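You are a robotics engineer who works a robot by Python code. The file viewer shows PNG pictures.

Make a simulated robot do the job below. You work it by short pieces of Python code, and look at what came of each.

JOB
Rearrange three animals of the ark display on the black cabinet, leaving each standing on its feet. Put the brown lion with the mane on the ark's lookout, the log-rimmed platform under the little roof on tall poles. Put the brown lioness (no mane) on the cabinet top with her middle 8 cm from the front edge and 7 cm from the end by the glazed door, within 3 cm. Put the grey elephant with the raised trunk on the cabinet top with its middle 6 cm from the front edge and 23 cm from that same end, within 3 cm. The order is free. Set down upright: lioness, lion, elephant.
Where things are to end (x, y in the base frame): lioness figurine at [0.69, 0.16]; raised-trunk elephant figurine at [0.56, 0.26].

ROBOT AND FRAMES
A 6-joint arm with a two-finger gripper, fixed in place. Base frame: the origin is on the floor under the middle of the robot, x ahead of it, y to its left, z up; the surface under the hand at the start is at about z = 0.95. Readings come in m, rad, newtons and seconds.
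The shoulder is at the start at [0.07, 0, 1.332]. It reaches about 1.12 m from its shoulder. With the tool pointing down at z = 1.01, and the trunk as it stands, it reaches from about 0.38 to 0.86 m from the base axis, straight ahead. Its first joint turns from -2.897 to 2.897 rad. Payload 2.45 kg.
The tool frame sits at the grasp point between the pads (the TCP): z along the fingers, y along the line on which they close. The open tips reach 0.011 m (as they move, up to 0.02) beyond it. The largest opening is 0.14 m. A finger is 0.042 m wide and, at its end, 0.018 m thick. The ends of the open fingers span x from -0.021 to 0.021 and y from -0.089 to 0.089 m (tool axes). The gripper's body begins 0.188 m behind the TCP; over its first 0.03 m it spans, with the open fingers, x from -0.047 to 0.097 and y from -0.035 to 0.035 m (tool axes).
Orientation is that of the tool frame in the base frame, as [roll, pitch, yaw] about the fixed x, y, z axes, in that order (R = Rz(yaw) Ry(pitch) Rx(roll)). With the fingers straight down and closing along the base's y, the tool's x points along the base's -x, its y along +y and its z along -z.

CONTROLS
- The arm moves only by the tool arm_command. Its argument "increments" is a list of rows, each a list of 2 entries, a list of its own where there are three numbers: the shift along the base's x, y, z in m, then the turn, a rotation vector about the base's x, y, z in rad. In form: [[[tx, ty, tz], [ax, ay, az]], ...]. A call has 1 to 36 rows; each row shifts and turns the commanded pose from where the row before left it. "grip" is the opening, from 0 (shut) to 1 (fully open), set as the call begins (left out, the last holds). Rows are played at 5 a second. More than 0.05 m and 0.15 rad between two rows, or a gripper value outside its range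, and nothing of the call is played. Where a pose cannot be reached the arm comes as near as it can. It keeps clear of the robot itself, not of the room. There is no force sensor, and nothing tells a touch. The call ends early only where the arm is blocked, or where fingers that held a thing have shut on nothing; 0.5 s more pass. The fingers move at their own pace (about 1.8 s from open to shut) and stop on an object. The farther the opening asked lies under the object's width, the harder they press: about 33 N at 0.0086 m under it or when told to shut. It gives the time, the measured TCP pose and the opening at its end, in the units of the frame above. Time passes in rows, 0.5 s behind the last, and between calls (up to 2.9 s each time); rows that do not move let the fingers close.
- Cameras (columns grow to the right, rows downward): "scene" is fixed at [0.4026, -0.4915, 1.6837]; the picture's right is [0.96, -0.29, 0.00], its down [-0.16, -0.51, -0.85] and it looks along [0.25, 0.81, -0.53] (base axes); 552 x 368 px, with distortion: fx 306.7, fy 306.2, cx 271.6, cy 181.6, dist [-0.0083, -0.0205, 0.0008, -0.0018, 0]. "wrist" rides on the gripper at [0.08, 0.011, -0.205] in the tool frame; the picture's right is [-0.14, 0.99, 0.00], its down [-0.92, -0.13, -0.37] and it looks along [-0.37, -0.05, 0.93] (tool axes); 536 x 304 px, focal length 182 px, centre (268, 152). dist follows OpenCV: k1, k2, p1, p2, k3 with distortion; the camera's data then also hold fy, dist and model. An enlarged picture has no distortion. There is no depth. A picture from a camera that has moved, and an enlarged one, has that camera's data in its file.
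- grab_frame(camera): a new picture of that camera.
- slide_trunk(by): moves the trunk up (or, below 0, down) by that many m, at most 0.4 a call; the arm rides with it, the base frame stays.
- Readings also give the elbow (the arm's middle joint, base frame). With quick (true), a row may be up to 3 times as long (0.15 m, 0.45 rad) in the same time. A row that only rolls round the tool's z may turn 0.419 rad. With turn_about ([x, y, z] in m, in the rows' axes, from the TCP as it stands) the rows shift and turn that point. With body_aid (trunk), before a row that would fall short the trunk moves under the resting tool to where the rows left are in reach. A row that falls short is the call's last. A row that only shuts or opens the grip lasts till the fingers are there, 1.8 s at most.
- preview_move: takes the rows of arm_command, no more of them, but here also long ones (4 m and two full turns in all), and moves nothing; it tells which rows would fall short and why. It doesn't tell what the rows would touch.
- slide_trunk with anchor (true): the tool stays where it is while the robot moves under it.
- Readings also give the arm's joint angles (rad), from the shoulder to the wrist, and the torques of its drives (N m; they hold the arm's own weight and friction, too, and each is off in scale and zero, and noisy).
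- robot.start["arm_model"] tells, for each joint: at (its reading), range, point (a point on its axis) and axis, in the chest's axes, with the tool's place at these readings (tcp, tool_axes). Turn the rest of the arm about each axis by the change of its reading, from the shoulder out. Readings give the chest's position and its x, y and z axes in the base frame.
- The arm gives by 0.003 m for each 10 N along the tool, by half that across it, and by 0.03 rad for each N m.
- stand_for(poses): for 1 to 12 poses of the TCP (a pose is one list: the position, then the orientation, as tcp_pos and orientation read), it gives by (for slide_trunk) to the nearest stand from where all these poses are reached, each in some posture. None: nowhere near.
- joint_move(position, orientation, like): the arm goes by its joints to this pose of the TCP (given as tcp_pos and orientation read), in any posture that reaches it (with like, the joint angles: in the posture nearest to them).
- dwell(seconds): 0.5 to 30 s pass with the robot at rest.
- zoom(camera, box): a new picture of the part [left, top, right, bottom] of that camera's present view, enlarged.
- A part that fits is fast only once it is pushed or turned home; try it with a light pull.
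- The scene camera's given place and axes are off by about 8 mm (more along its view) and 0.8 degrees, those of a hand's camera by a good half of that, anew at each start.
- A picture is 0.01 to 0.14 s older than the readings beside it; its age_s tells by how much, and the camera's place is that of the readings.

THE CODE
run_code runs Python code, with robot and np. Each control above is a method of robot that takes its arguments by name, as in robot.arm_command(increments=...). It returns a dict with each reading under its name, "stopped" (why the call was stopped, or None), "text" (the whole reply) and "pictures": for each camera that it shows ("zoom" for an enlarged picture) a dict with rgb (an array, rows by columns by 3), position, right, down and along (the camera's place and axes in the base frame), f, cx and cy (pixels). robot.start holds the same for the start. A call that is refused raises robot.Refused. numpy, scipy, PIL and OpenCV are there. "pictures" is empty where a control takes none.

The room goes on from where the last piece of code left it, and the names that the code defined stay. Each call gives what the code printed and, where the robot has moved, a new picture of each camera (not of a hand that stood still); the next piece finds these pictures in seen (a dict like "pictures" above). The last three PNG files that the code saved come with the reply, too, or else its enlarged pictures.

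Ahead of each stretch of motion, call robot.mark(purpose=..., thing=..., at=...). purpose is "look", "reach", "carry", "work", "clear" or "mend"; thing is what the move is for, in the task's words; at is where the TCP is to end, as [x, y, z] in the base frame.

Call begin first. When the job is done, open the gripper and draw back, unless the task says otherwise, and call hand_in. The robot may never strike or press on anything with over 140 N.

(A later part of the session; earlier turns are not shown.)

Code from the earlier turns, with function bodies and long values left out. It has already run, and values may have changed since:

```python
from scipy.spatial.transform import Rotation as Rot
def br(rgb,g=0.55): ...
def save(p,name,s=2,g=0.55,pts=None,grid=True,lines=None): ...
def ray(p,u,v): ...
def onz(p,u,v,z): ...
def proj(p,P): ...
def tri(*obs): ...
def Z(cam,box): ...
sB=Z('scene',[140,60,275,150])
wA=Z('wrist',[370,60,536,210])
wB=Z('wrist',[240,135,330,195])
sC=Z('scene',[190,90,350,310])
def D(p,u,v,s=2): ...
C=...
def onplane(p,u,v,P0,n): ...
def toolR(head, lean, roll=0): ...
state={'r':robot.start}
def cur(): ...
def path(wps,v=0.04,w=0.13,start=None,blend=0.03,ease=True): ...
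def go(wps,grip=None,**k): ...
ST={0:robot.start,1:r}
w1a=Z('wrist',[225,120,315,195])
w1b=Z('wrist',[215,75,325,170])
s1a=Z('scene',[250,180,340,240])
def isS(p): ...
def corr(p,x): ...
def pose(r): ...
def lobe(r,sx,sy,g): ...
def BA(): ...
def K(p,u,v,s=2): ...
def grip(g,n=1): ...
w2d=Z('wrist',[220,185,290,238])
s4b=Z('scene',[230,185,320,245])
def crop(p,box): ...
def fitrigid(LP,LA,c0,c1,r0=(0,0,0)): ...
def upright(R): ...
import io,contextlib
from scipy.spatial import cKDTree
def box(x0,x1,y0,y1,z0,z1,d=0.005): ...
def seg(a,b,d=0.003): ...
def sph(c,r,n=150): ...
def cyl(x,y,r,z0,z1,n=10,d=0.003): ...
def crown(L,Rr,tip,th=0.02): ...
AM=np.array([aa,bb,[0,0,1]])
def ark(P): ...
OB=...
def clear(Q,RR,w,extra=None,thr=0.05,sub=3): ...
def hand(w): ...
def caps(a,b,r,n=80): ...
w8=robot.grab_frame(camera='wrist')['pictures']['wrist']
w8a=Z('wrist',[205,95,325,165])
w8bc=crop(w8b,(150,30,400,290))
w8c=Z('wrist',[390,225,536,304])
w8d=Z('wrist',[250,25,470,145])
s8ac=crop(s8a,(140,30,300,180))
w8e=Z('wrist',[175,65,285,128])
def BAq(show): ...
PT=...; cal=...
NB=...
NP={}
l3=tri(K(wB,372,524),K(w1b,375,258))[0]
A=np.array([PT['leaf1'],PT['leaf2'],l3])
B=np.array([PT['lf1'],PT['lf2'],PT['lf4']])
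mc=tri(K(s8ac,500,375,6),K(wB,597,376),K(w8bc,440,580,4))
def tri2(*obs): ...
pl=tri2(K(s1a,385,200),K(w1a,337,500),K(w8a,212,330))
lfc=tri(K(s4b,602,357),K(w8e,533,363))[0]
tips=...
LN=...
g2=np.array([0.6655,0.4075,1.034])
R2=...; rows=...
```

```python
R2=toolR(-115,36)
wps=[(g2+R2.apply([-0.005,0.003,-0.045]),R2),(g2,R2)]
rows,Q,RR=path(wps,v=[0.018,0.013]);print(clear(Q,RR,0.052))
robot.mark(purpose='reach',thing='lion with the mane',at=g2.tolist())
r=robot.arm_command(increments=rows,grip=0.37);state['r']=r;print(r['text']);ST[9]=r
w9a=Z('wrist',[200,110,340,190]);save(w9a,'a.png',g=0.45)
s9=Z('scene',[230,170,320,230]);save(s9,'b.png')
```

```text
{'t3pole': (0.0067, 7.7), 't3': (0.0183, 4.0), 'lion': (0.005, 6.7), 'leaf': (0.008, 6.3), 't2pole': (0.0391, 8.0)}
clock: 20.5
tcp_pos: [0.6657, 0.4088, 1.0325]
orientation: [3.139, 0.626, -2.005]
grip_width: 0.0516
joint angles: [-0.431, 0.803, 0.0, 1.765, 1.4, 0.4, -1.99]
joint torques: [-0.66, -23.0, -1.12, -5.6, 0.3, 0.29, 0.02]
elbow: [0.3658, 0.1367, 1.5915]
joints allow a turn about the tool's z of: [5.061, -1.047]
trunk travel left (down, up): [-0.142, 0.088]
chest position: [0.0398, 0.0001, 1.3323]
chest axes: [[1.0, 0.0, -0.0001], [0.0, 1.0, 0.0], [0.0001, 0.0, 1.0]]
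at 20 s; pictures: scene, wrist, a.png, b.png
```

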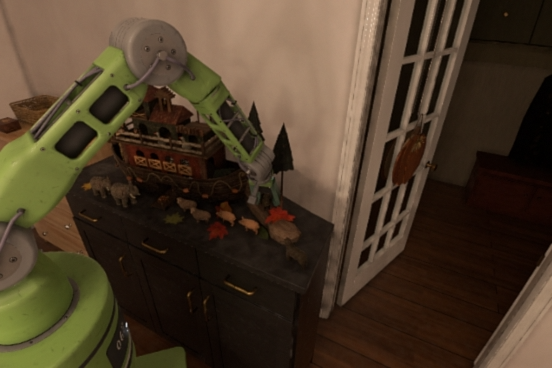

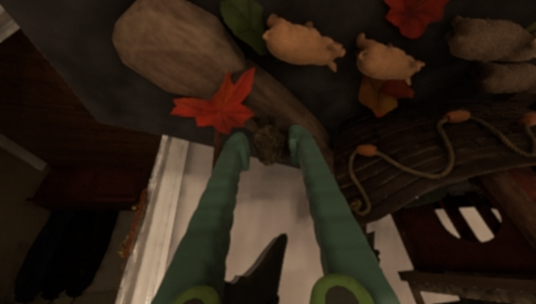

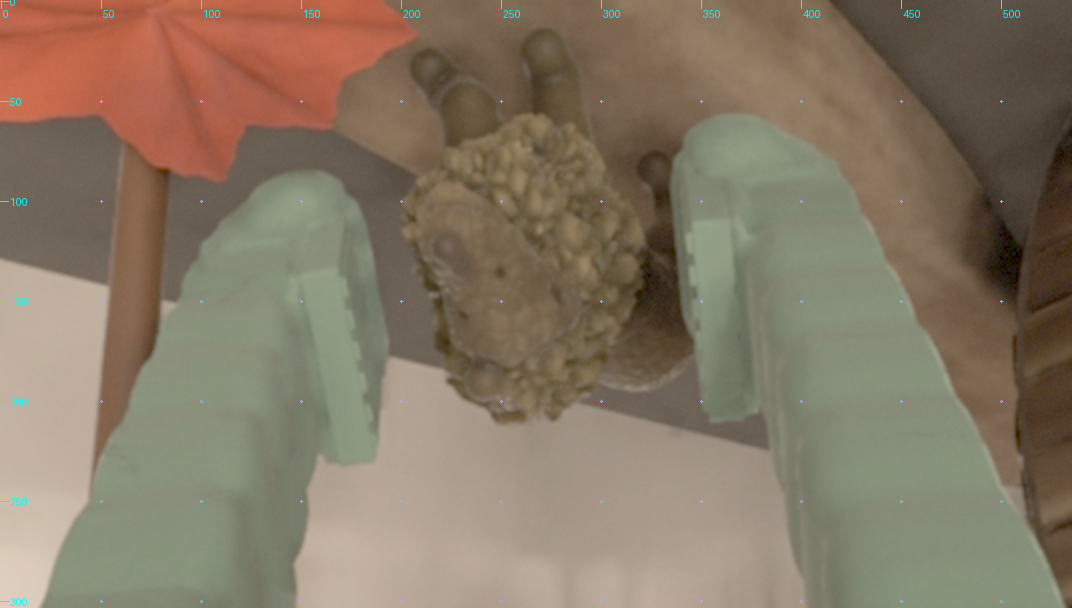

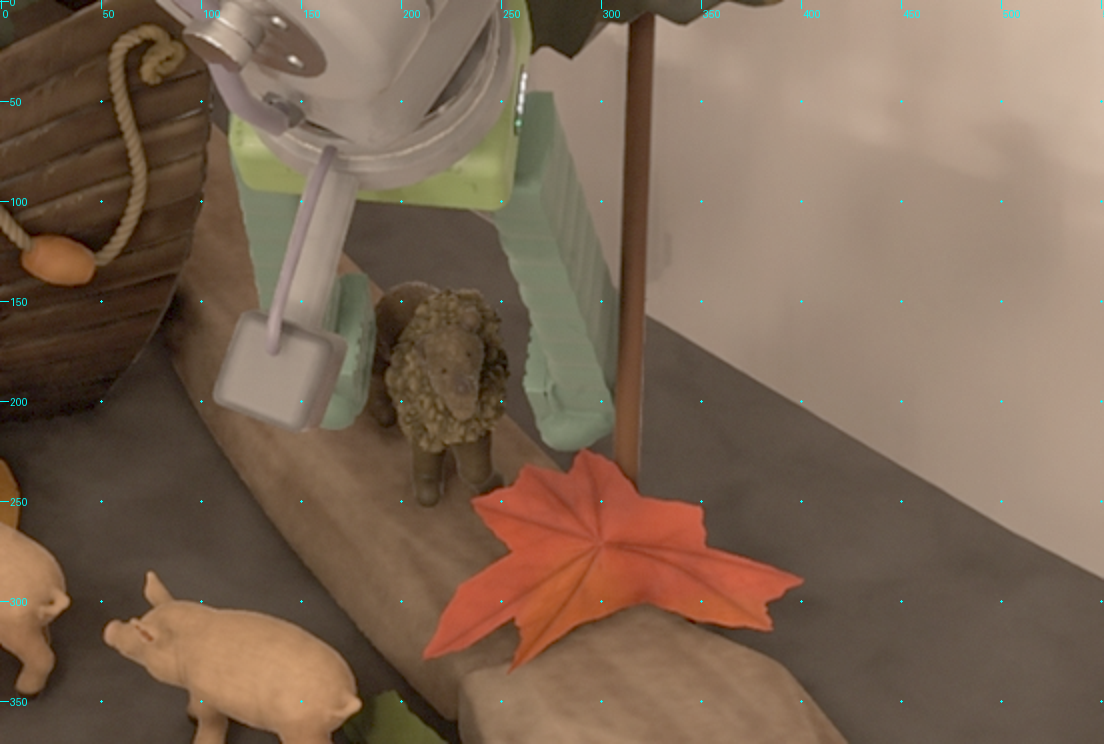

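```python
w9b=Z('wrist',[222,108,312,168])
r=grip(0.215);ST[10]=r
w10b=Z('wrist',[222,108,312,168]);save(w9b,'a.png',g=0.45);save(w10b,'b.png',g=0.45)
s10=Z('scene',[230,170,320,230]);save(s10,'c.png')
```

```text
clock: 22.0
tcp_pos: [0.6657, 0.4088, 1.0326]
orientation: [3.141, 0.626, -2.005]
grip_width: 0.0369
joint angles: [-0.431, 0.803, 0.0, 1.765, 1.401, 0.398, -1.991]
joint torques: [-0.17, -23.15, -1.22, -5.81, 0.3, 0.41, -0.02]
elbow: [0.3658, 0.1367, 1.5915]
joints allow a turn about the tool's z of: [5.061, -1.047]
trunk travel left (down, up): [-0.142, 0.088]
chest position: [0.0397, 0.0001, 1.3323]
chest axes: [[1.0, 0.0, 0.0], [0.0, 1.0, 0.0], [0.0, 0.0, 1.0]]
at 22 s; pictures: scene, wrist, a.png, b.png, c.png
```

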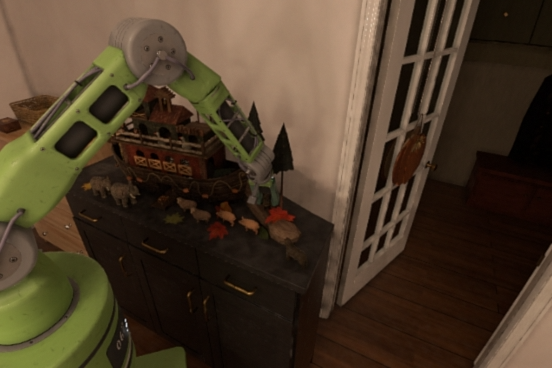

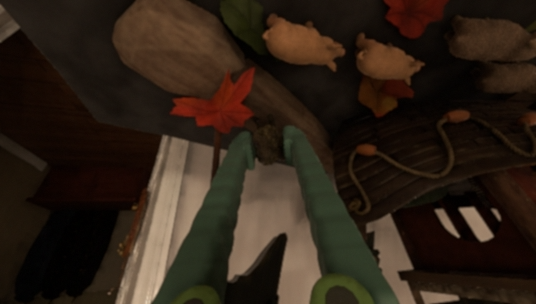

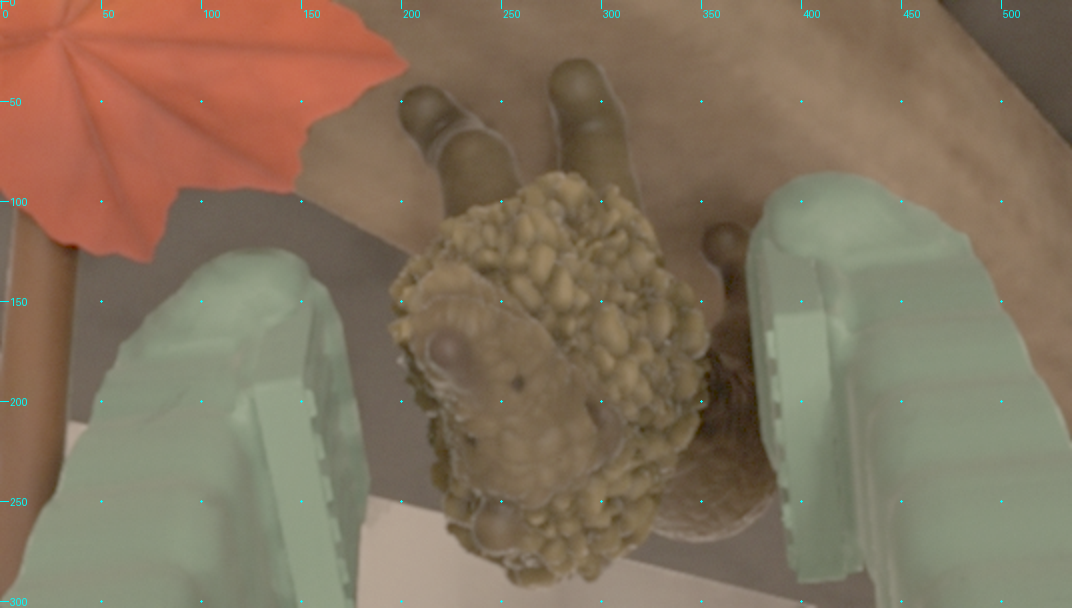

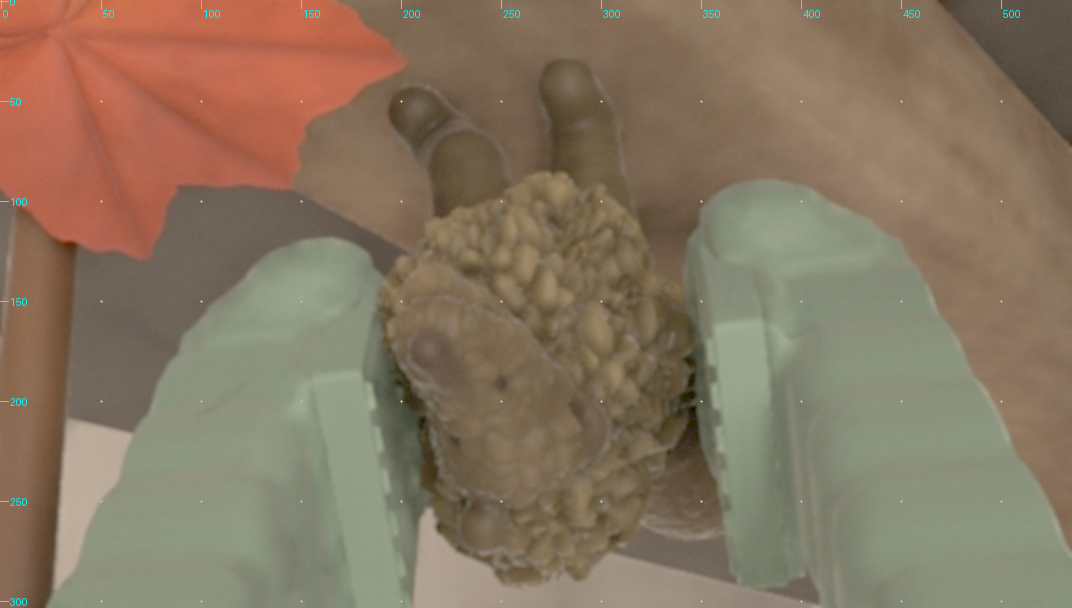

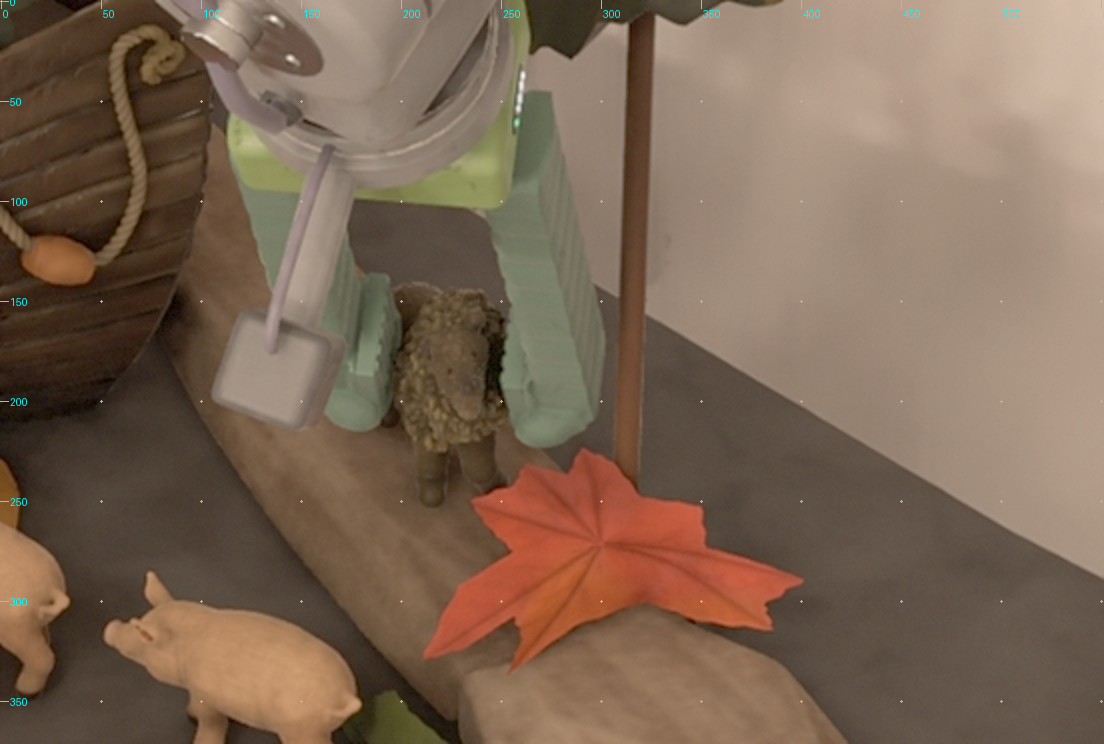

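```python
OB.pop('lion',None)
print({k:AM@PT[k] for k in('lp1','lp2','roofFL','roofFR','roofBR','hroofFR','hroofBR','platBR')})
print('logs',AM@tri(K(sB,503,572),K(wA,370,308),K(w8c,635,425))[0],AM@tri(K(sB,310,540),K(wA,488,150))[0],AM@tri(K(sB,342,540),K(wA,472,180))[0],AM@tri(K(sB,437,556),K(wA,410,260))[0])
print('plat',[AM@onz(*K(sB,*uv),1.251) for uv in[(430,508),(629,537),(524,604),(365,545)]])
OB['poles']=np.concatenate([cyl(*PT[k][:2],0.0025,1.251,1.42) for k in('lp1','lp2')])
OB['roof']=ark(box(-0.029,0.066,0.782,0.848,1.415,1.445))
OB['house']=ark(np.concatenate([box(-0.15,-0.041,0.724,0.842,1.2,1.279),box(-0.15,-0.055,0.74,0.83,1.279,1.305)]))
OB['rim']=ark(box(-0.044,0.066,0.714,0.734,1.23,1.277,0.003))
OB['deck']=ark(box(-0.25,0.10,0.665,0.86,1.1,1.243))
OB['hull']=np.concatenate([seg(a+[0,0,dz],b+[0,0,dz]) for a,b in[(np.array([0.615,0.493,0]),np.array([0.562,0.478,0])),(np.array([0.562,0.478,0]),np.array([0.45,0.495,0]))] for dz in np.arange(0.98,1.125,0.005)])
TR={k:cKDTree(v) for k,v in OB.items()}
p10,R10=pose(ST[10]);LNt=R10.inv().apply(LN+[0.0015,0,0]-p10)
for hd in(-110,-100,-90,-80):
    best=None
    for a in(0.02,0.025,0.03,0.035):
        for b in(0.755,0.76,0.765,0.77):
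            P=ark([a,b,1.308]);R=toolR(hd,36)
            c=clear(P,R,0.054);c2=clear(P,R,0,extra=LNt);c2.pop('deck',None)
            m=min([v[0] for v in c.values()]+[v[0] for v in c2.values()])
            if best is None or m>best[0]: best=(m,a,b,{k:v[0] for k,v in c.items()},{k:v[0] for k,v in c2.items()})
    print(hd,best)
```

```text
{'lp1': array([-0.0091,  0.8216,  1.2516]), 'lp2': array([0.0451, 0.8198, 1.2517]), 'roofFL': array([-0.0277,  0.7837,  1.4191]), 'roofFR': array([0.0637, 0.7831, 1.4181]), 'roofBR': array([0.0646, 0.8448, 1.4194]), 'hroofFR': array([-0.0421,  0.7252,  1.2759]), 'hroofBR': array([-0.0397,  0.8392,  1.2788]), 'platBR': array([0.0639, 0.8288, 1.2505])}
logs [0.058  0.7252 1.27  ] [-0.0352  0.7205  1.2746] [-0.0201  0.7226  1.2758] [0.0266 0.7229 1.2743]
plat [array([-0.0422,  0.8297,  1.251 ]), array([0.0648, 0.828 , 1.251 ]), array([0.0588, 0.7398, 1.251 ]), array([-0.045 ,  0.7773,  1.251 ])]
-110 (0.0106, 0.035, 0.765, {'poles': 0.0232, 'house': 0.0311, 'rim': 0.0126, 'deck': 0.0378}, {'poles': 0.0106, 'house': 0.034, 'rim': 0.0178})
-100 (0.006, 0.02, 0.76, {'poles': 0.0153, 'roof': 0.0485, 'house': 0.0207, 'bell': 0.0416, 'rim': 0.006, 'deck': 0.0378}, {'poles': 0.0077, 'house': 0.0137, 'bell': 0.0468, 'rim': 0.0147})
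-90 (0.0058, 0.025, 0.765, {'poles': 0.0061, 'roof': 0.0398, 'house': 0.0265, 'bell': 0.0482, 'rim': 0.0058, 'deck': 0.0378}, {'poles': 0.011, 'house': 0.0143, 'bell': 0.0475, 'rim': 0.0196})
-80 (0.0041, 0.02, 0.765, {'poles': 0.0045, 'roof': 0.031, 'house': 0.0248, 'bell': 0.0463, 'rim': 0.0041, 'deck': 0.0379}, {'poles': 0.0211, 'house': 0.0065, 'bell': 0.0394, 'rim': 0.0205})
at 22 s; pictures: none, as the robot has not moved
```

```python
t2=ark([0.032,0.764,1.308]);R2p=toolR(-110,36);print(t2)
wps=[([0.660,0.407,1.052],R2),([0.632,0.385,1.08],R2)]
rows,Q,RR=path(wps,v=[0.012,0.02]);print(clear(Q,RR,0.037));print(clear(Q,RR,0,extra=LNt))
robot.mark(purpose='carry',thing='lion with the mane',at=t2.tolist())
r=robot.arm_command(increments=rows);state['r']=r;print(r['text']);ST[11]=r
w11b=Z('wrist',[222,108,312,168]);save(w11b,'b.png',g=0.45)
s11=Z('scene',[220,165,310,225]);save(s11,'c.png')
```

```text
[0.4699 0.6033 1.308 ]
{'t3pole': (0.0132, 0.0), 't2pole': (0.0409, 0.0), 't3': (0.0165, 2.0), 'leaf': (0.0124, 0.0)}
{'t3pole': (0.0352, 0.0), 't2pole': (0.0259, 1.3), 'leaf': (0.0148, 0.0), 'hull': (0.0467, 3.0), 't3': (0.0293, 5.0)}
clock: 23.5
tcp_pos: [0.6309, 0.3853, 1.0823]
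orientation: [3.132, 0.631, -2.012]
grip_width: 0.0369
joint angles: [-0.415, 0.649, 0.0, 1.911, 1.379, 0.412, -1.976]
joint torques: [0.36, -21.28, -1.3, -5.74, 0.36, 0.59, 0.03]
elbow: [0.3282, 0.1147, 1.641]
joints allow a turn about the tool's z of: [4.887, -1.047]
trunk travel left (down, up): [-0.142, 0.088]
chest position: [0.0397, 0.0001, 1.3323]
chest axes: [[1.0, 0.0, 0.0], [0.0, 1.0, 0.0], [0.0, 0.0, 1.0]]
at 23 s; pictures: scene, wrist, b.png, c.png
```

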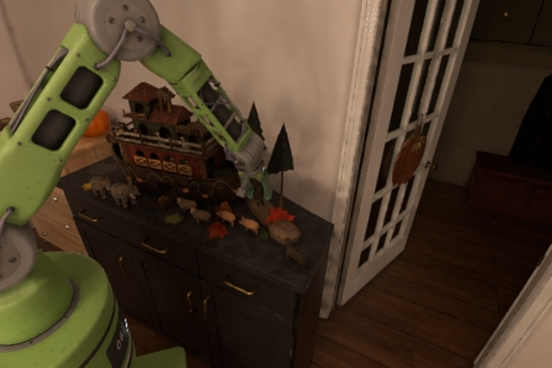

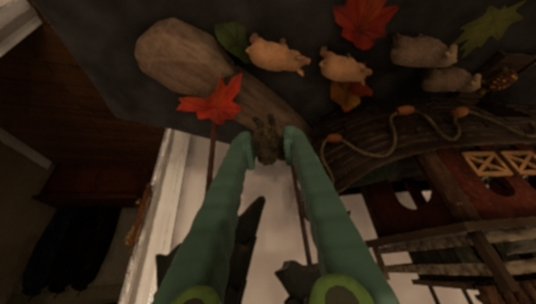

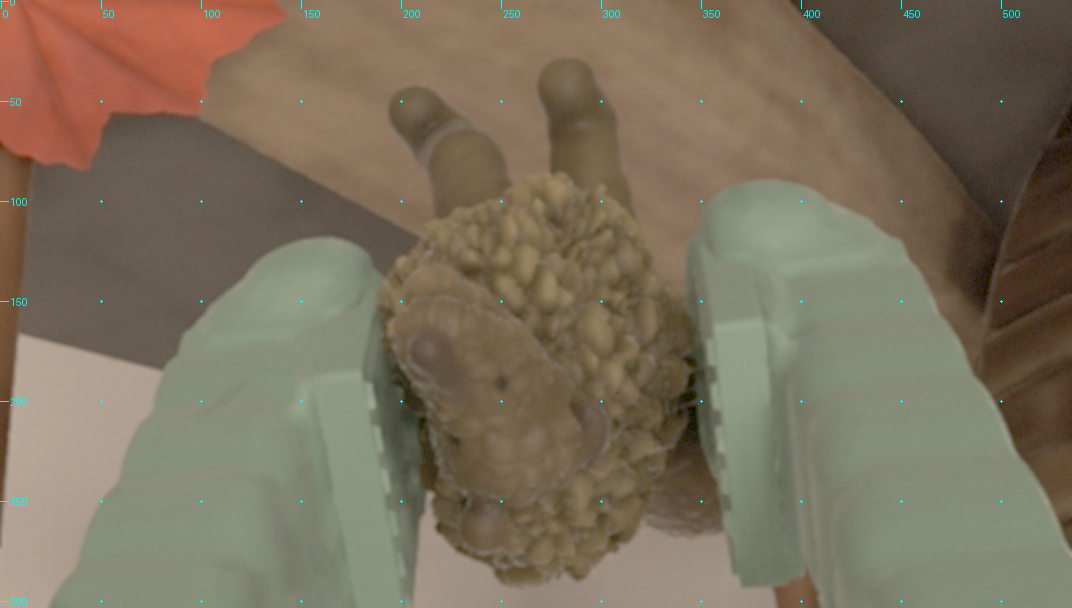

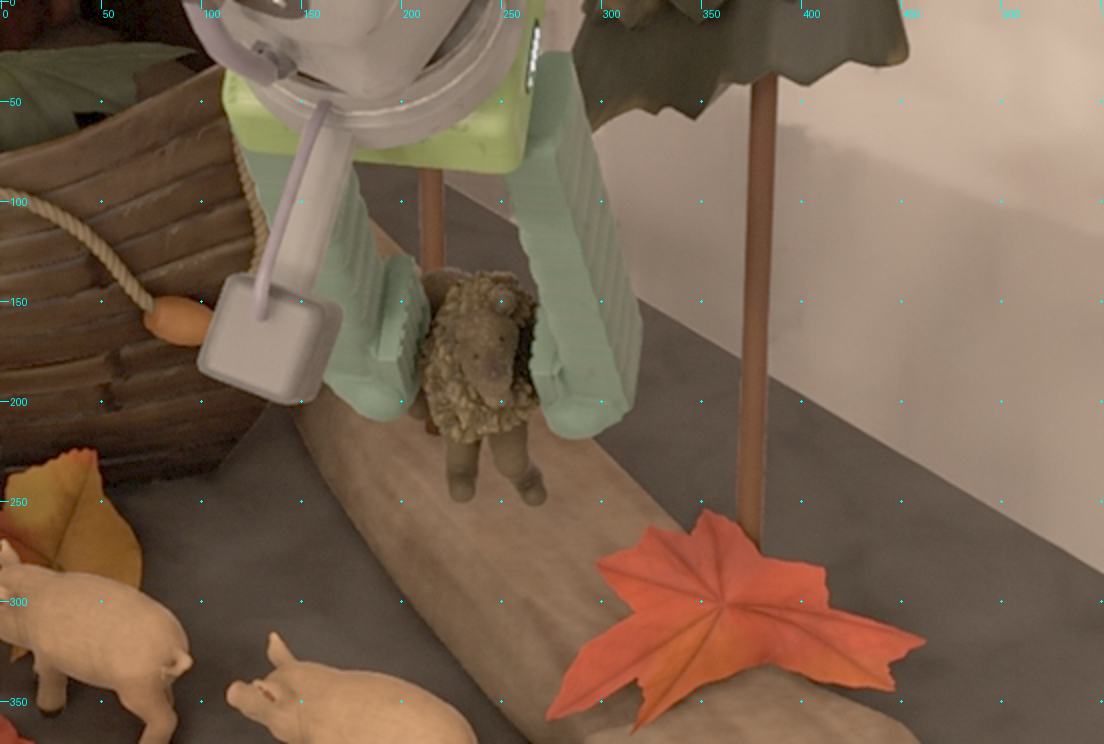

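```python
wps=[([0.57,0.36,1.14],R2),([0.505,0.44,1.345],R2p),([t2[0],t2[1]-0.004,1.37],R2p),([t2[0],t2[1],1.33],R2p)]
rows,Q,RR=path(wps,v=[0.03,0.04,0.03,0.015]);print(Q);print(clear(Q,RR,0.037));print(clear(Q,RR,0,extra=LNt))
print(robot.preview_move(increments=rows)['text'])
```

```text
[[0.6309 0.3853 1.0823]
 [0.6206 0.381  1.0921]
 [0.5999 0.3724 1.1116]
 [0.5799 0.3655 1.1324]
 [0.5643 0.3688 1.1603]
 [0.5526 0.3814 1.1949]
 [0.5414 0.3952 1.2303]
 [0.5301 0.4091 1.2657]
 [0.5189 0.4229 1.3011]
 [0.5084 0.4388 1.332 ]
 [0.5003 0.4619 1.3481]
 [0.4939 0.4905 1.3529]
 [0.4876 0.5192 1.3574]
 [0.4813 0.5478 1.3619]
 [0.475  0.5764 1.3664]
 [0.4709 0.5953 1.3639]
 [0.4699 0.6011 1.3522]
 [0.4699 0.6026 1.3374]
 [0.4699 0.6033 1.33  ]]
{'t3pole': (0.0344, 0.0), 't3': (0.0225, 0.0), 'leaf': (0.0421, 0.0), 'roof': (0.0284, 15.0), 'poles': (0.0205, 18.0), 'rim': (0.0308, 18.0), 'house': (0.0467, 18.0)}
{'t2pole': (0.0381, 0.0), 't3': (0.0275, 0.3), 'leaf': (0.0262, 0.0), 'knob': (0.0465, 3.7), 'hull': (0.0466, 5.0), 'deck': (0.0294, 18.0), 'rim': (0.022, 11.7), 'poles': (0.0081, 18.0), 'roof': (0.031, 15.0), 'house': (0.033, 18.0)}
every row is in reach
at 23 s; pictures: scene, wrist
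```

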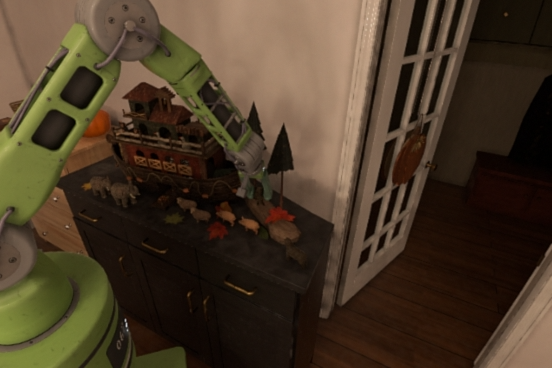

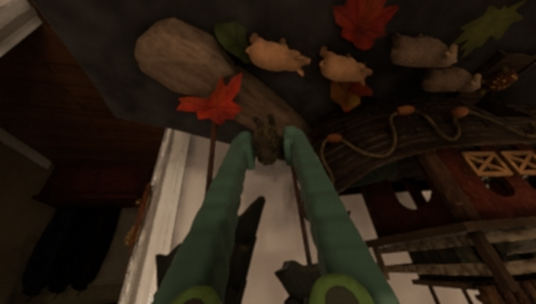

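```python
wps=[([0.57,0.36,1.14],R2),([0.505,0.44,1.35],R2p),([t2[0]+0.002,t2[1]-0.016,1.368],R2p),([t2[0],t2[1]-0.007,1.345],R2p)]
rows,Q,RR=path(wps,v=[0.03,0.04,0.03,0.015]);print(clear(Q,RR,0,extra=LNt))
robot.mark(purpose='carry',thing='lion with the mane',at=t2.tolist())
r=robot.arm_command(increments=rows);state['r']=r;print(r['text']);ST[12]=r
w12b=Z('wrist',[222,108,312,168]);save(w12b,'b.png',g=0.45)
w12a=Z('wrist',[200,70,360,165]);save(w12a,'a.png',g=0.45)
s12=Z('scene',[160,88,250,148]);save(s12,'c.png')
```

```text
{'t2pole': (0.0381, 0.0), 't3': (0.0275, 0.3), 'leaf': (0.0262, 0.0), 'knob': (0.0466, 3.7), 'hull': (0.0474, 5.0), 'deck': (0.0375, 8.7), 'rim': (0.0237, 17.0), 'poles': (0.0133, 17.0), 'roof': (0.0364, 15.0), 'house': (0.0397, 17.0)}
clock: 27.4
tcp_pos: [0.4709, 0.5953, 1.3438]
orientation: [-3.135, 0.631, -1.922]
grip_width: 0.0369
joint angles: [-0.895, 0.314, 0.0, 1.655, 0.332, 0.592, -0.543]
joint torques: [-0.03, -18.46, -1.02, -8.57, 0.2, -1.07, 0.07]
elbow: [0.175, 0.1328, 1.7142]
joints allow a turn about the tool's z of: [3.491, -2.443]
trunk travel left (down, up): [-0.142, 0.088]
chest position: [0.0396, 0.0001, 1.3323]
chest axes: [[1.0, 0.0, 0.0001], [0.0, 1.0, 0.0], [-0.0001, 0.0, 1.0]]
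at 27 s; pictures: scene, wrist, b.png, a.png, c.png
```

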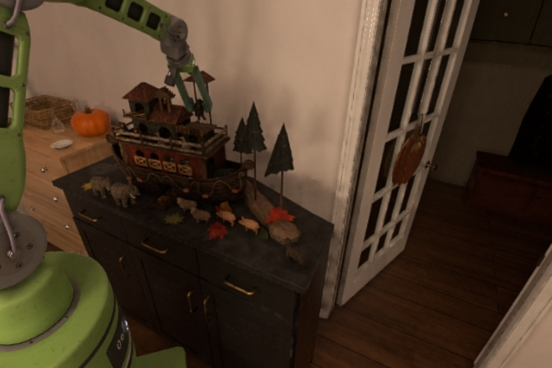

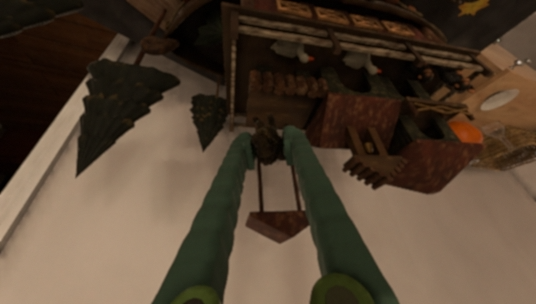

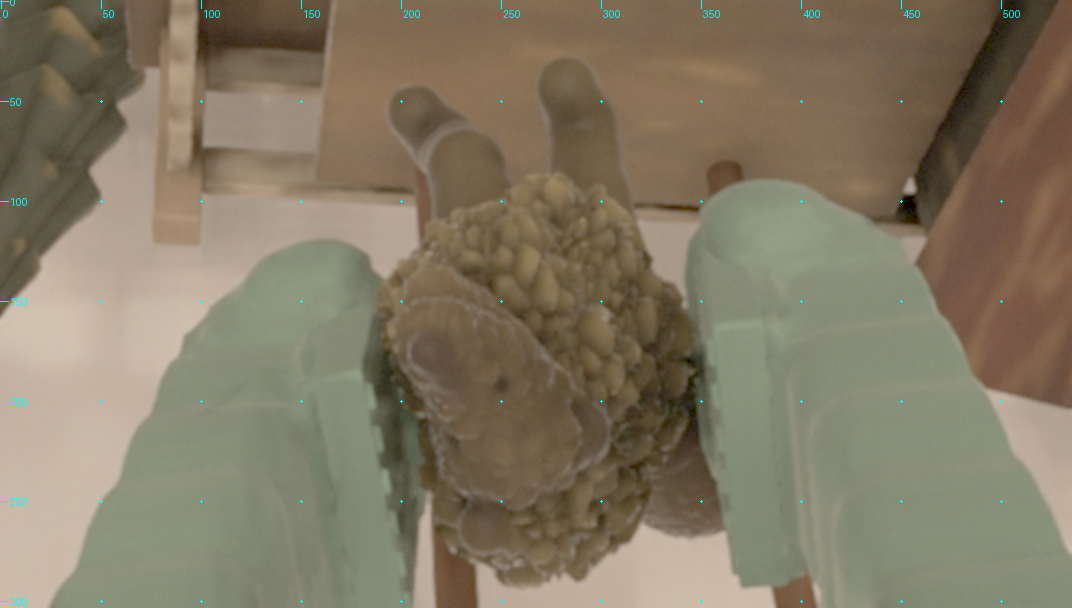

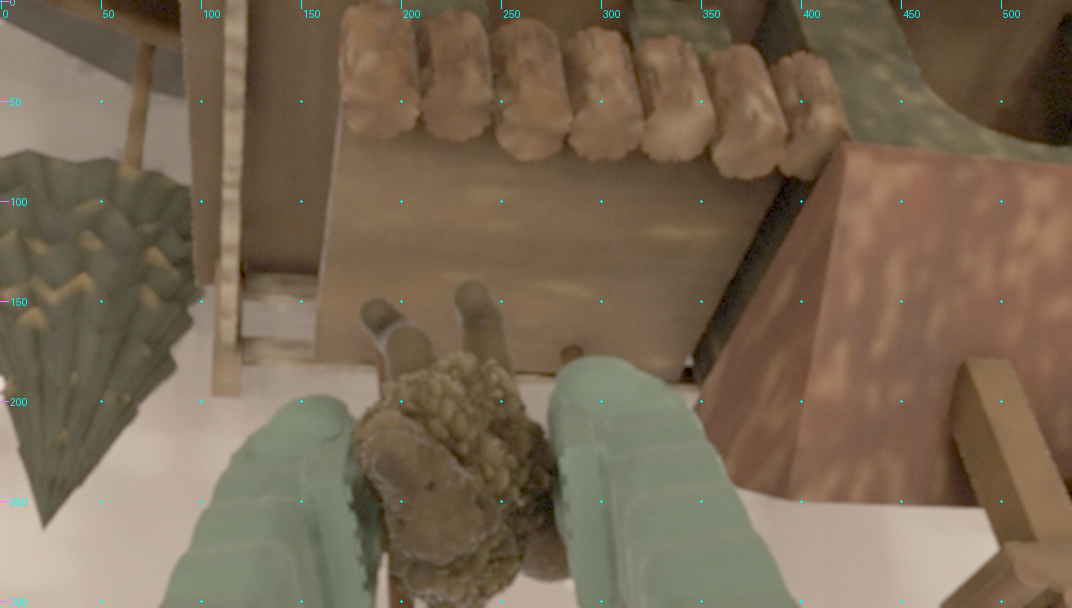

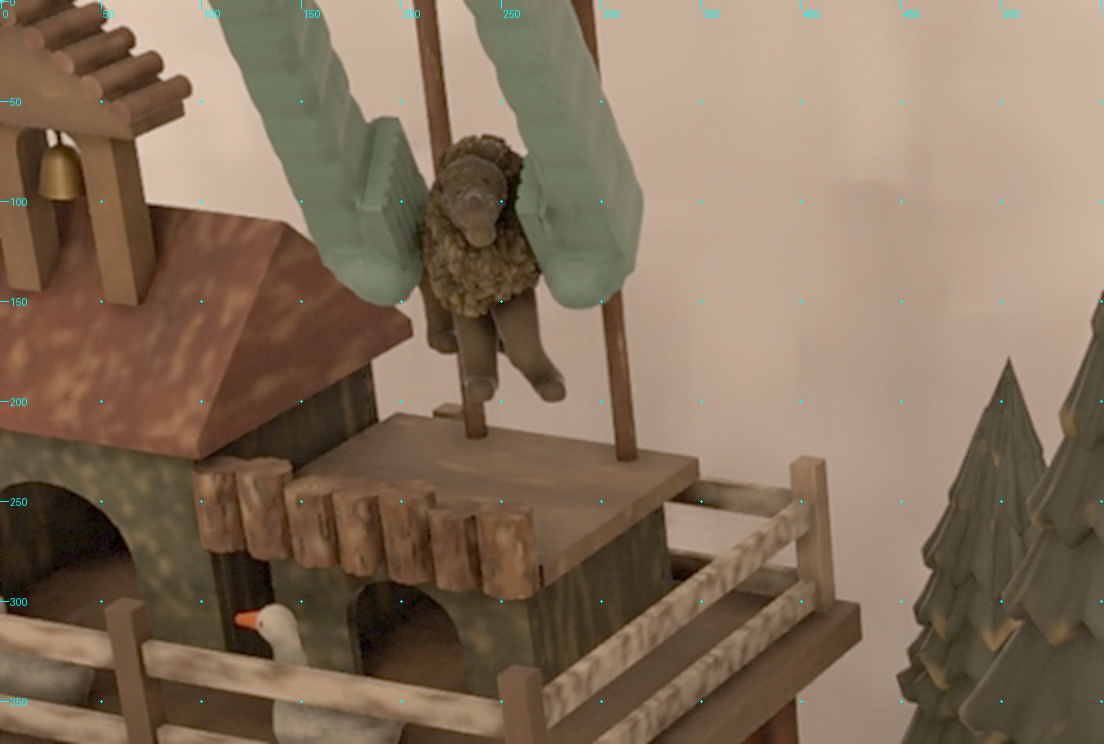

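```python
C['platBR']=[D(s12,698,458),D(w8c,116,308),D(w12b,315,180)]
C['lp1']=[D(s12,476,435),D(wA,568,279),D(w12b,726,170)]
C['platBL']=[D(s12,396,412),D(w12b,897,214)]
C['hroofFR']=[D(s12,197,456),D(wA,507,146),D(w12a,848,141)]
C['tree1tip'].append(D(w12a,44,529))
C['hroofBR']=[D(s12,411,321),D(w8c,532,406)]
C['hFR']=[D(s12,481,388),D(w12b,566,87)];C['hFL']=[D(s12,552,388),D(w12b,414,111)];C['hnose']=[D(s12,479,199),D(w12b,432,353)]
cal,PT=BAq(['platBR','platBL','lp1','lp2','hroofFR','tree1tip','hFR','hFL','hnose','cabFR','hoof','polebase','eyeR'])
for k in['platBR','platBL','lp1','lp2','hroofFR','hFR','hFL','hnose']: print(k,AM@PT[k])
NB={'nose':[K(s8ac,545,430,6),K(w8bc,260,478,4),K(w2d,622,228),K(w9b,448,350)],
'FR':[K(s8ac,443,752,6),K(w8bc,495,108,4),K(wB,596,306),K(w9b,576,87)],'RR':[K(s8ac,320,515,6),K(w8bc,771,412,4),K(wB,703,291),K(w9b,725,245)]}
p12,R12=pose(ST[12])
for k,v in NB.items():
    P=tri(*v)[0];P2=p12+R12.apply(R10.inv().apply(P+[0.0015,0,0]-p10));print(k,P,P2,AM@P2,(proj(corr(s12,cal),P2)+.5)*2)
print('log',AM@tri(K(s12,507,508),K(w12a,381,112))[0],AM@tri(K(s12,408,486),K(w12a,533,133))[0])
q=corr(w12b,cal);print('toe r',28/2/q['f']*((PT['hFR']-q['position'])@q['along']))
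```

```text
cal [ 0.002  -0.0003  0.0062  0.0118  0.0018 -0.0113 -0.0017  0.0037 -0.0067
 -0.0078  0.0041 -0.0008  0.0009  0.0015  0.0002] cost 24.349647368334672
polebase [0.6439 0.4916 0.9763] [-0.1  0.1  0.   0.1]
lp1 [0.4689 0.6756 1.2497] [ 0.  -0.3  0.2 -0.3 -0.4 -0.4]
lp2 [0.5121 0.6419 1.2504] [ 0.4 -0.3 -0.1 -0.5]
tree1tip [0.6332 0.6408 1.2714] [-0.8  0.4  1.1  0.7 -0.8 -1. ]
hroofFR [0.3851 0.6156 1.2736] [-0.1 -0.3 -0.3 -1.1 -1.   0.3]
cabFR [0.6792 0.0523 0.9488] [-0.5 -0.4  0.  -0.6]
hoof [0.6012 0.321  0.9503] [-0.  -0.1  0.  -0.1]
platBR [0.5335 0.6384 1.25  ] [-0.  -0.9 -0.1 -0.3 -0.1 -0.5]
eyeR [0.6552 0.3775 1.0508] [ 0. -0.  0. -0.]
platBL [0.4462 0.71   1.2468] [-0.4  0.2 -0.3  0.2]
hFR [0.4677 0.5987 1.2921] [-0.  0. -0.  0.]
hFL [0.4876 0.5912 1.2929] [ 0. -0.  0. -0.]
hnose [0.4707 0.5598 1.3595] [-0.3  0.4 -0.3  0.4]
  0.3  1.2 -0.   0.9]

platBR [0.0634 0.8296 1.25  ]
platBL [-0.0493  0.8372  1.2468]
lp1 [-0.0108  0.8224  1.2497]
lp2 [0.0439 0.82   1.2504]
hroofFR [-0.0442  0.7248  1.2736]
hFR [0.0329 0.7591 1.2921]
hFL [0.0534 0.7645 1.2929]
hnose [0.0579 0.7291 1.3595]
nose [0.6589 0.3708 1.0489] [0.4685 0.557  1.3599] [0.0577 0.7256 1.3599] [470.6223 202.677 ]
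FR [0.6606 0.4128 0.9797] [0.4674 0.5992 1.2909] [0.0324 0.7593 1.2909] [480.1093 391.7829]
RR [0.6593 0.4564 0.9805] [0.4626 0.6426 1.2917] [0.0033 0.7918 1.2917] [449.7221 342.0293]
log [0.0548 0.7306 1.2685] [0.0227 0.7308 1.2709]
toe r 0.003882694791333814
at 27 s; pictures: none, as the robot has not moved
```

```python
OB['poles']=np.concatenate([cyl(*PT[k][:2],0.0025,1.251,1.42) for k in('lp1','lp2')])
OB['rim']=ark(box(-0.044,0.066,0.718,0.740,1.23,1.273,0.003))
TR={k:cKDTree(v) for k,v in OB.items()}
t2=p12+ark([-0.005,0.004,-0.0372]);print(t2,AM@t2)
Rp=Rot.from_euler('z',5,degrees=True)*R10
d=t2-p12;dr=(Rp*R12.inv()).as_rotvec();print(dr)
rows=[[[d[0]*.4,d[1]*.4,-0.008],(dr*.25).tolist()],[[d[0]*.4,d[1]*.4,-0.012],(dr*.25).tolist()],[[d[0]*.2,d[1]*.2,-0.009],[0,0,0]],[[0,0,-0.0055],[0,0,0]],[[0,0,-0.0027],[0,0,0]]]
c2=clear(t2,Rp,0,extra=LNt);print(clear(t2,Rp,0.054),c2)
if c2['poles'][0]>0.005:
    robot.mark(purpose='carry',thing='lion with the mane',at=t2.tolist())
    r=robot.arm_command(increments=rows);state['r']=r;print(r['text']);ST[13]=r
    w13b=Z('wrist',[222,108,312,168]);save(w13b,'b.png',g=0.45)
    s13=Z('scene',[160,88,250,148]);save(s13,'c.png')
```

```text
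[0.4692 0.6015 1.3066] [0.0324 0.7622 1.3066]
[-0.0027  0.0072  0.0085]
{'poles': (0.0248, 0.0), 'house': (0.0282, 0.0), 'rim': (0.009, 0.0), 'deck': (0.0365, 0.0)} {'poles': (0.0105, 0.0), 'house': (0.0314, 0.0), 'rim': (0.0131, 0.0), 'deck': (0.0062, 0.0)}
clock: 28.6
tcp_pos: [0.4689, 0.6017, 1.3066]
orientation: [-3.134, 0.631, -1.912]
grip_width: 0.0369
joint angles: [-0.906, 0.356, 0.0, 1.698, 0.377, 0.511, -0.597]
joint torques: [-0.68, -19.59, -0.84, -8.29, 0.2, -0.98, 0.05]
elbow: [0.1809, 0.1421, 1.7046]
joints allow a turn about the tool's z of: [3.491, -2.443]
trunk travel left (down, up): [-0.142, 0.088]
chest position: [0.0398, 0.0004, 1.3323]
chest axes: [[1.0, 0.0, -0.0001], [0.0, 1.0, -0.0002], [0.0001, 0.0002, 1.0]]
at 29 s; pictures: scene, wrist, b.png, c.png
```

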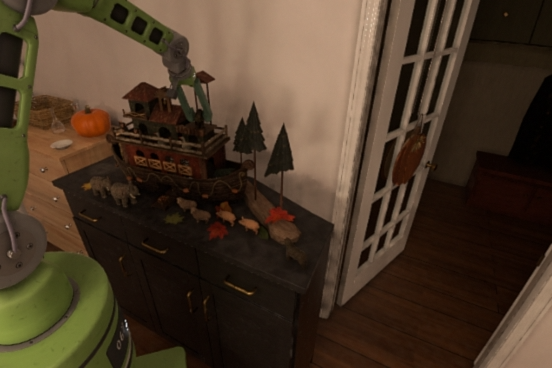

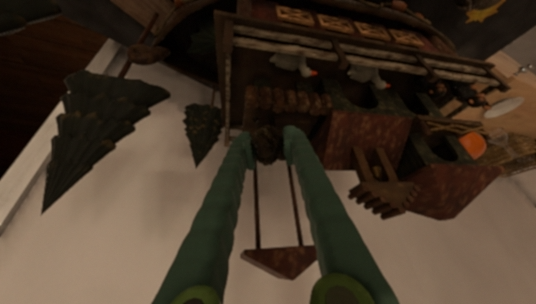

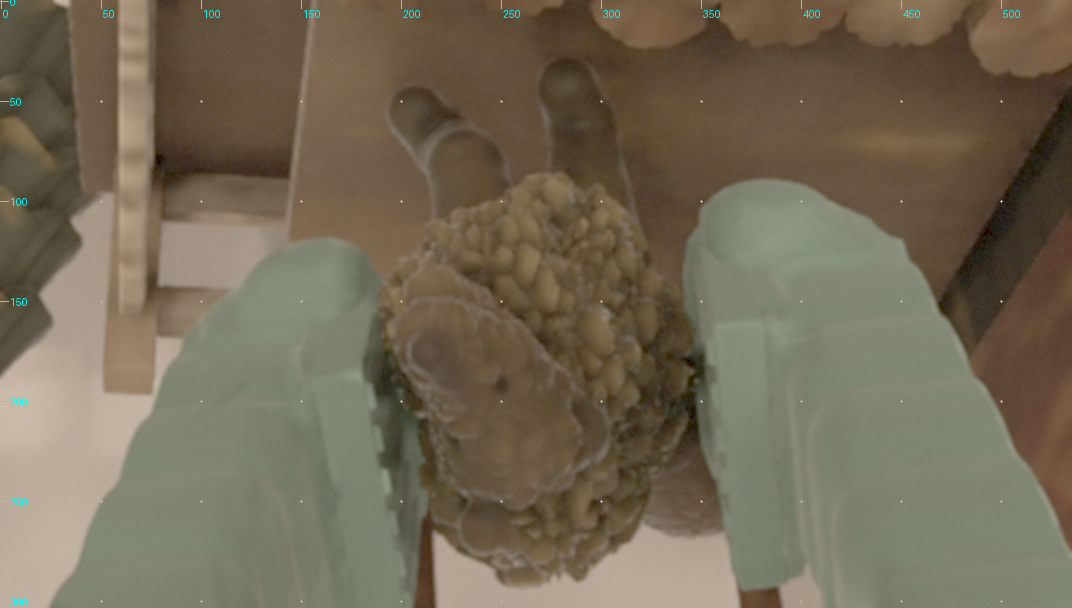

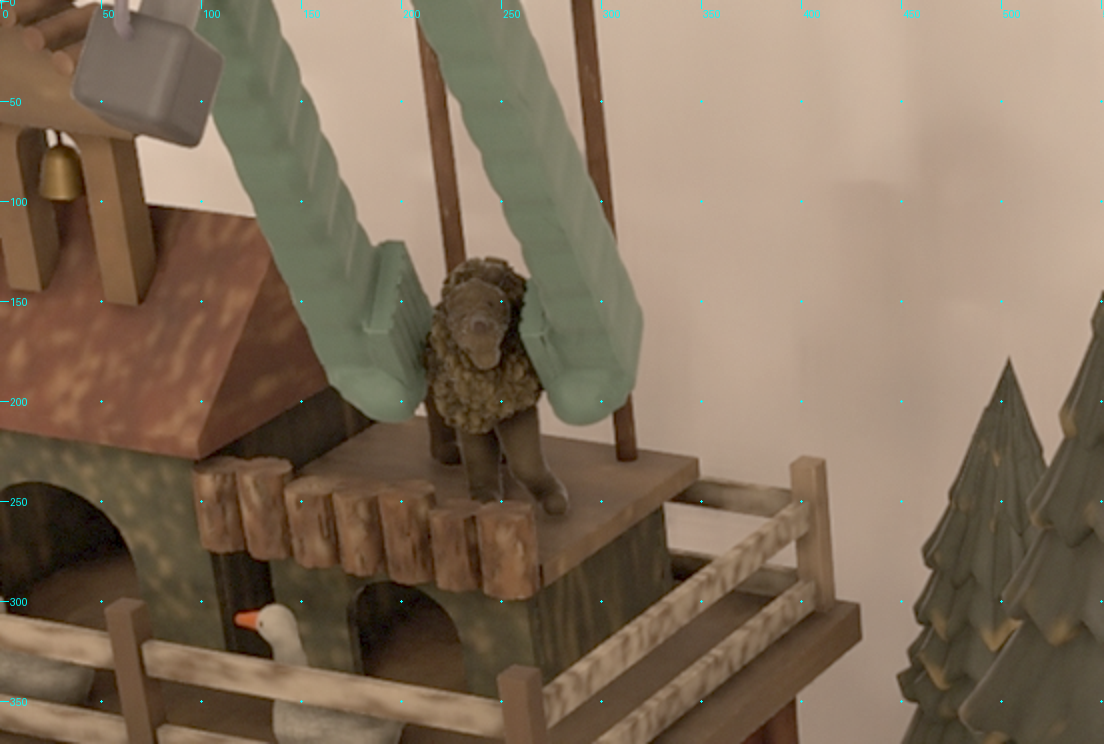

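```python
print(tri(K(s13,556,502),K(w13b,414,111)),tri(K(s13,484,322),K(w13b,432,353)))
print('post',tri(K(s13,808,459),K(w13b,130,392)),tri(K(s12,808,459),K(w12b,177,243)))
o,d1=ray(*K(s13,698,458));_,d2=ray(*K(s13,543,566));n=np.cross(d1,d2)
print([onplane(*K(w13b,*uv),o,n) for uv in[(315,2),(287,238)]])
print('log top where he stood',PT['polebase'])
s13z=crop(s13,(190,190,330,280));save(s13z,'a.png',s=7,g=0.4)
```

```text
(array([0.4856, 0.6008, 1.2538]), [0.0003, 0.0003]) (array([0.4685, 0.5686, 1.3215]), [0.0008, 0.0008])
post (array([0.5698, 0.6481, 1.2424]), [0.0011, 0.0011]) (array([0.5698, 0.6473, 1.2426]), [0.001, 0.001])
[array([0.4888, 0.5803, 1.2486]), array([0.5192, 0.6205, 1.2486])]
log top where he stood [0.6439 0.4916 0.9763]
at 29 s; pictures: a.png
```

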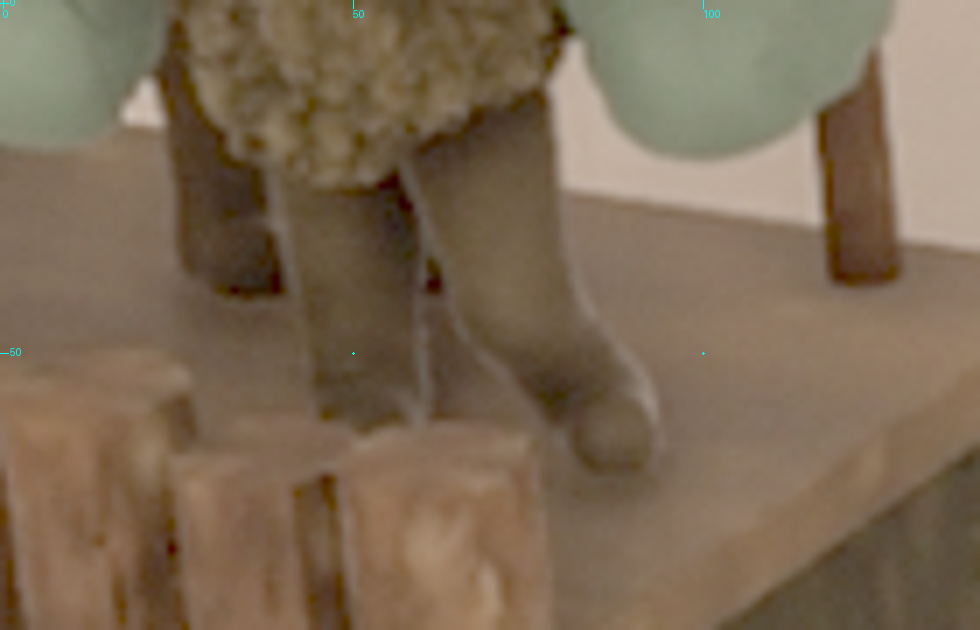

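```python
robot.mark(purpose='carry',thing='lion with the mane',at=[0.469,0.6016,1.3048])
r=robot.arm_command(increments=[[[0,0,-0.0018],[0,0,0]]]);state['r']=r;print(r['tcp_pos'],r['orientation'],r['joint torques'])
p,Rc=cur()
robot.mark(purpose='clear',thing='lion with the mane',at=(p+Rc.apply([0,0,-0.085])).tolist())
r=grip(0.43);ST[14]=r
w14b=Z('wrist',[222,108,312,168]);save(w14b,'b.png',g=0.45)
s14=Z('scene',[160,88,250,148]);save(s14,'c.png')
```

```text
[0.4692, 0.602, 1.3058] [-3.134, 0.631, -1.912] [-0.08, -18.8, -1.34, -8.34, 0.35, -1.09, -0.05]
clock: 30.3
tcp_pos: [0.4692, 0.6019, 1.3059]
orientation: [-3.134, 0.631, -1.912]
grip_width: 0.0603
joint angles: [-0.906, 0.356, 0.0, 1.7, 0.379, 0.51, -0.599]
joint torques: [-0.2, -17.98, -1.3, -7.54, 0.27, -0.79, -0.02]
elbow: [0.1836, 0.1451, 1.7064]
joints allow a turn about the tool's z of: [3.491, -2.443]
trunk travel left (down, up): [-0.142, 0.088]
chest position: [0.0397, 0.0001, 1.3323]
chest axes: [[1.0, 0.0, 0.0], [0.0, 1.0, 0.0], [0.0, 0.0, 1.0]]
at 30 s; pictures: scene, wrist, b.png, c.png
```

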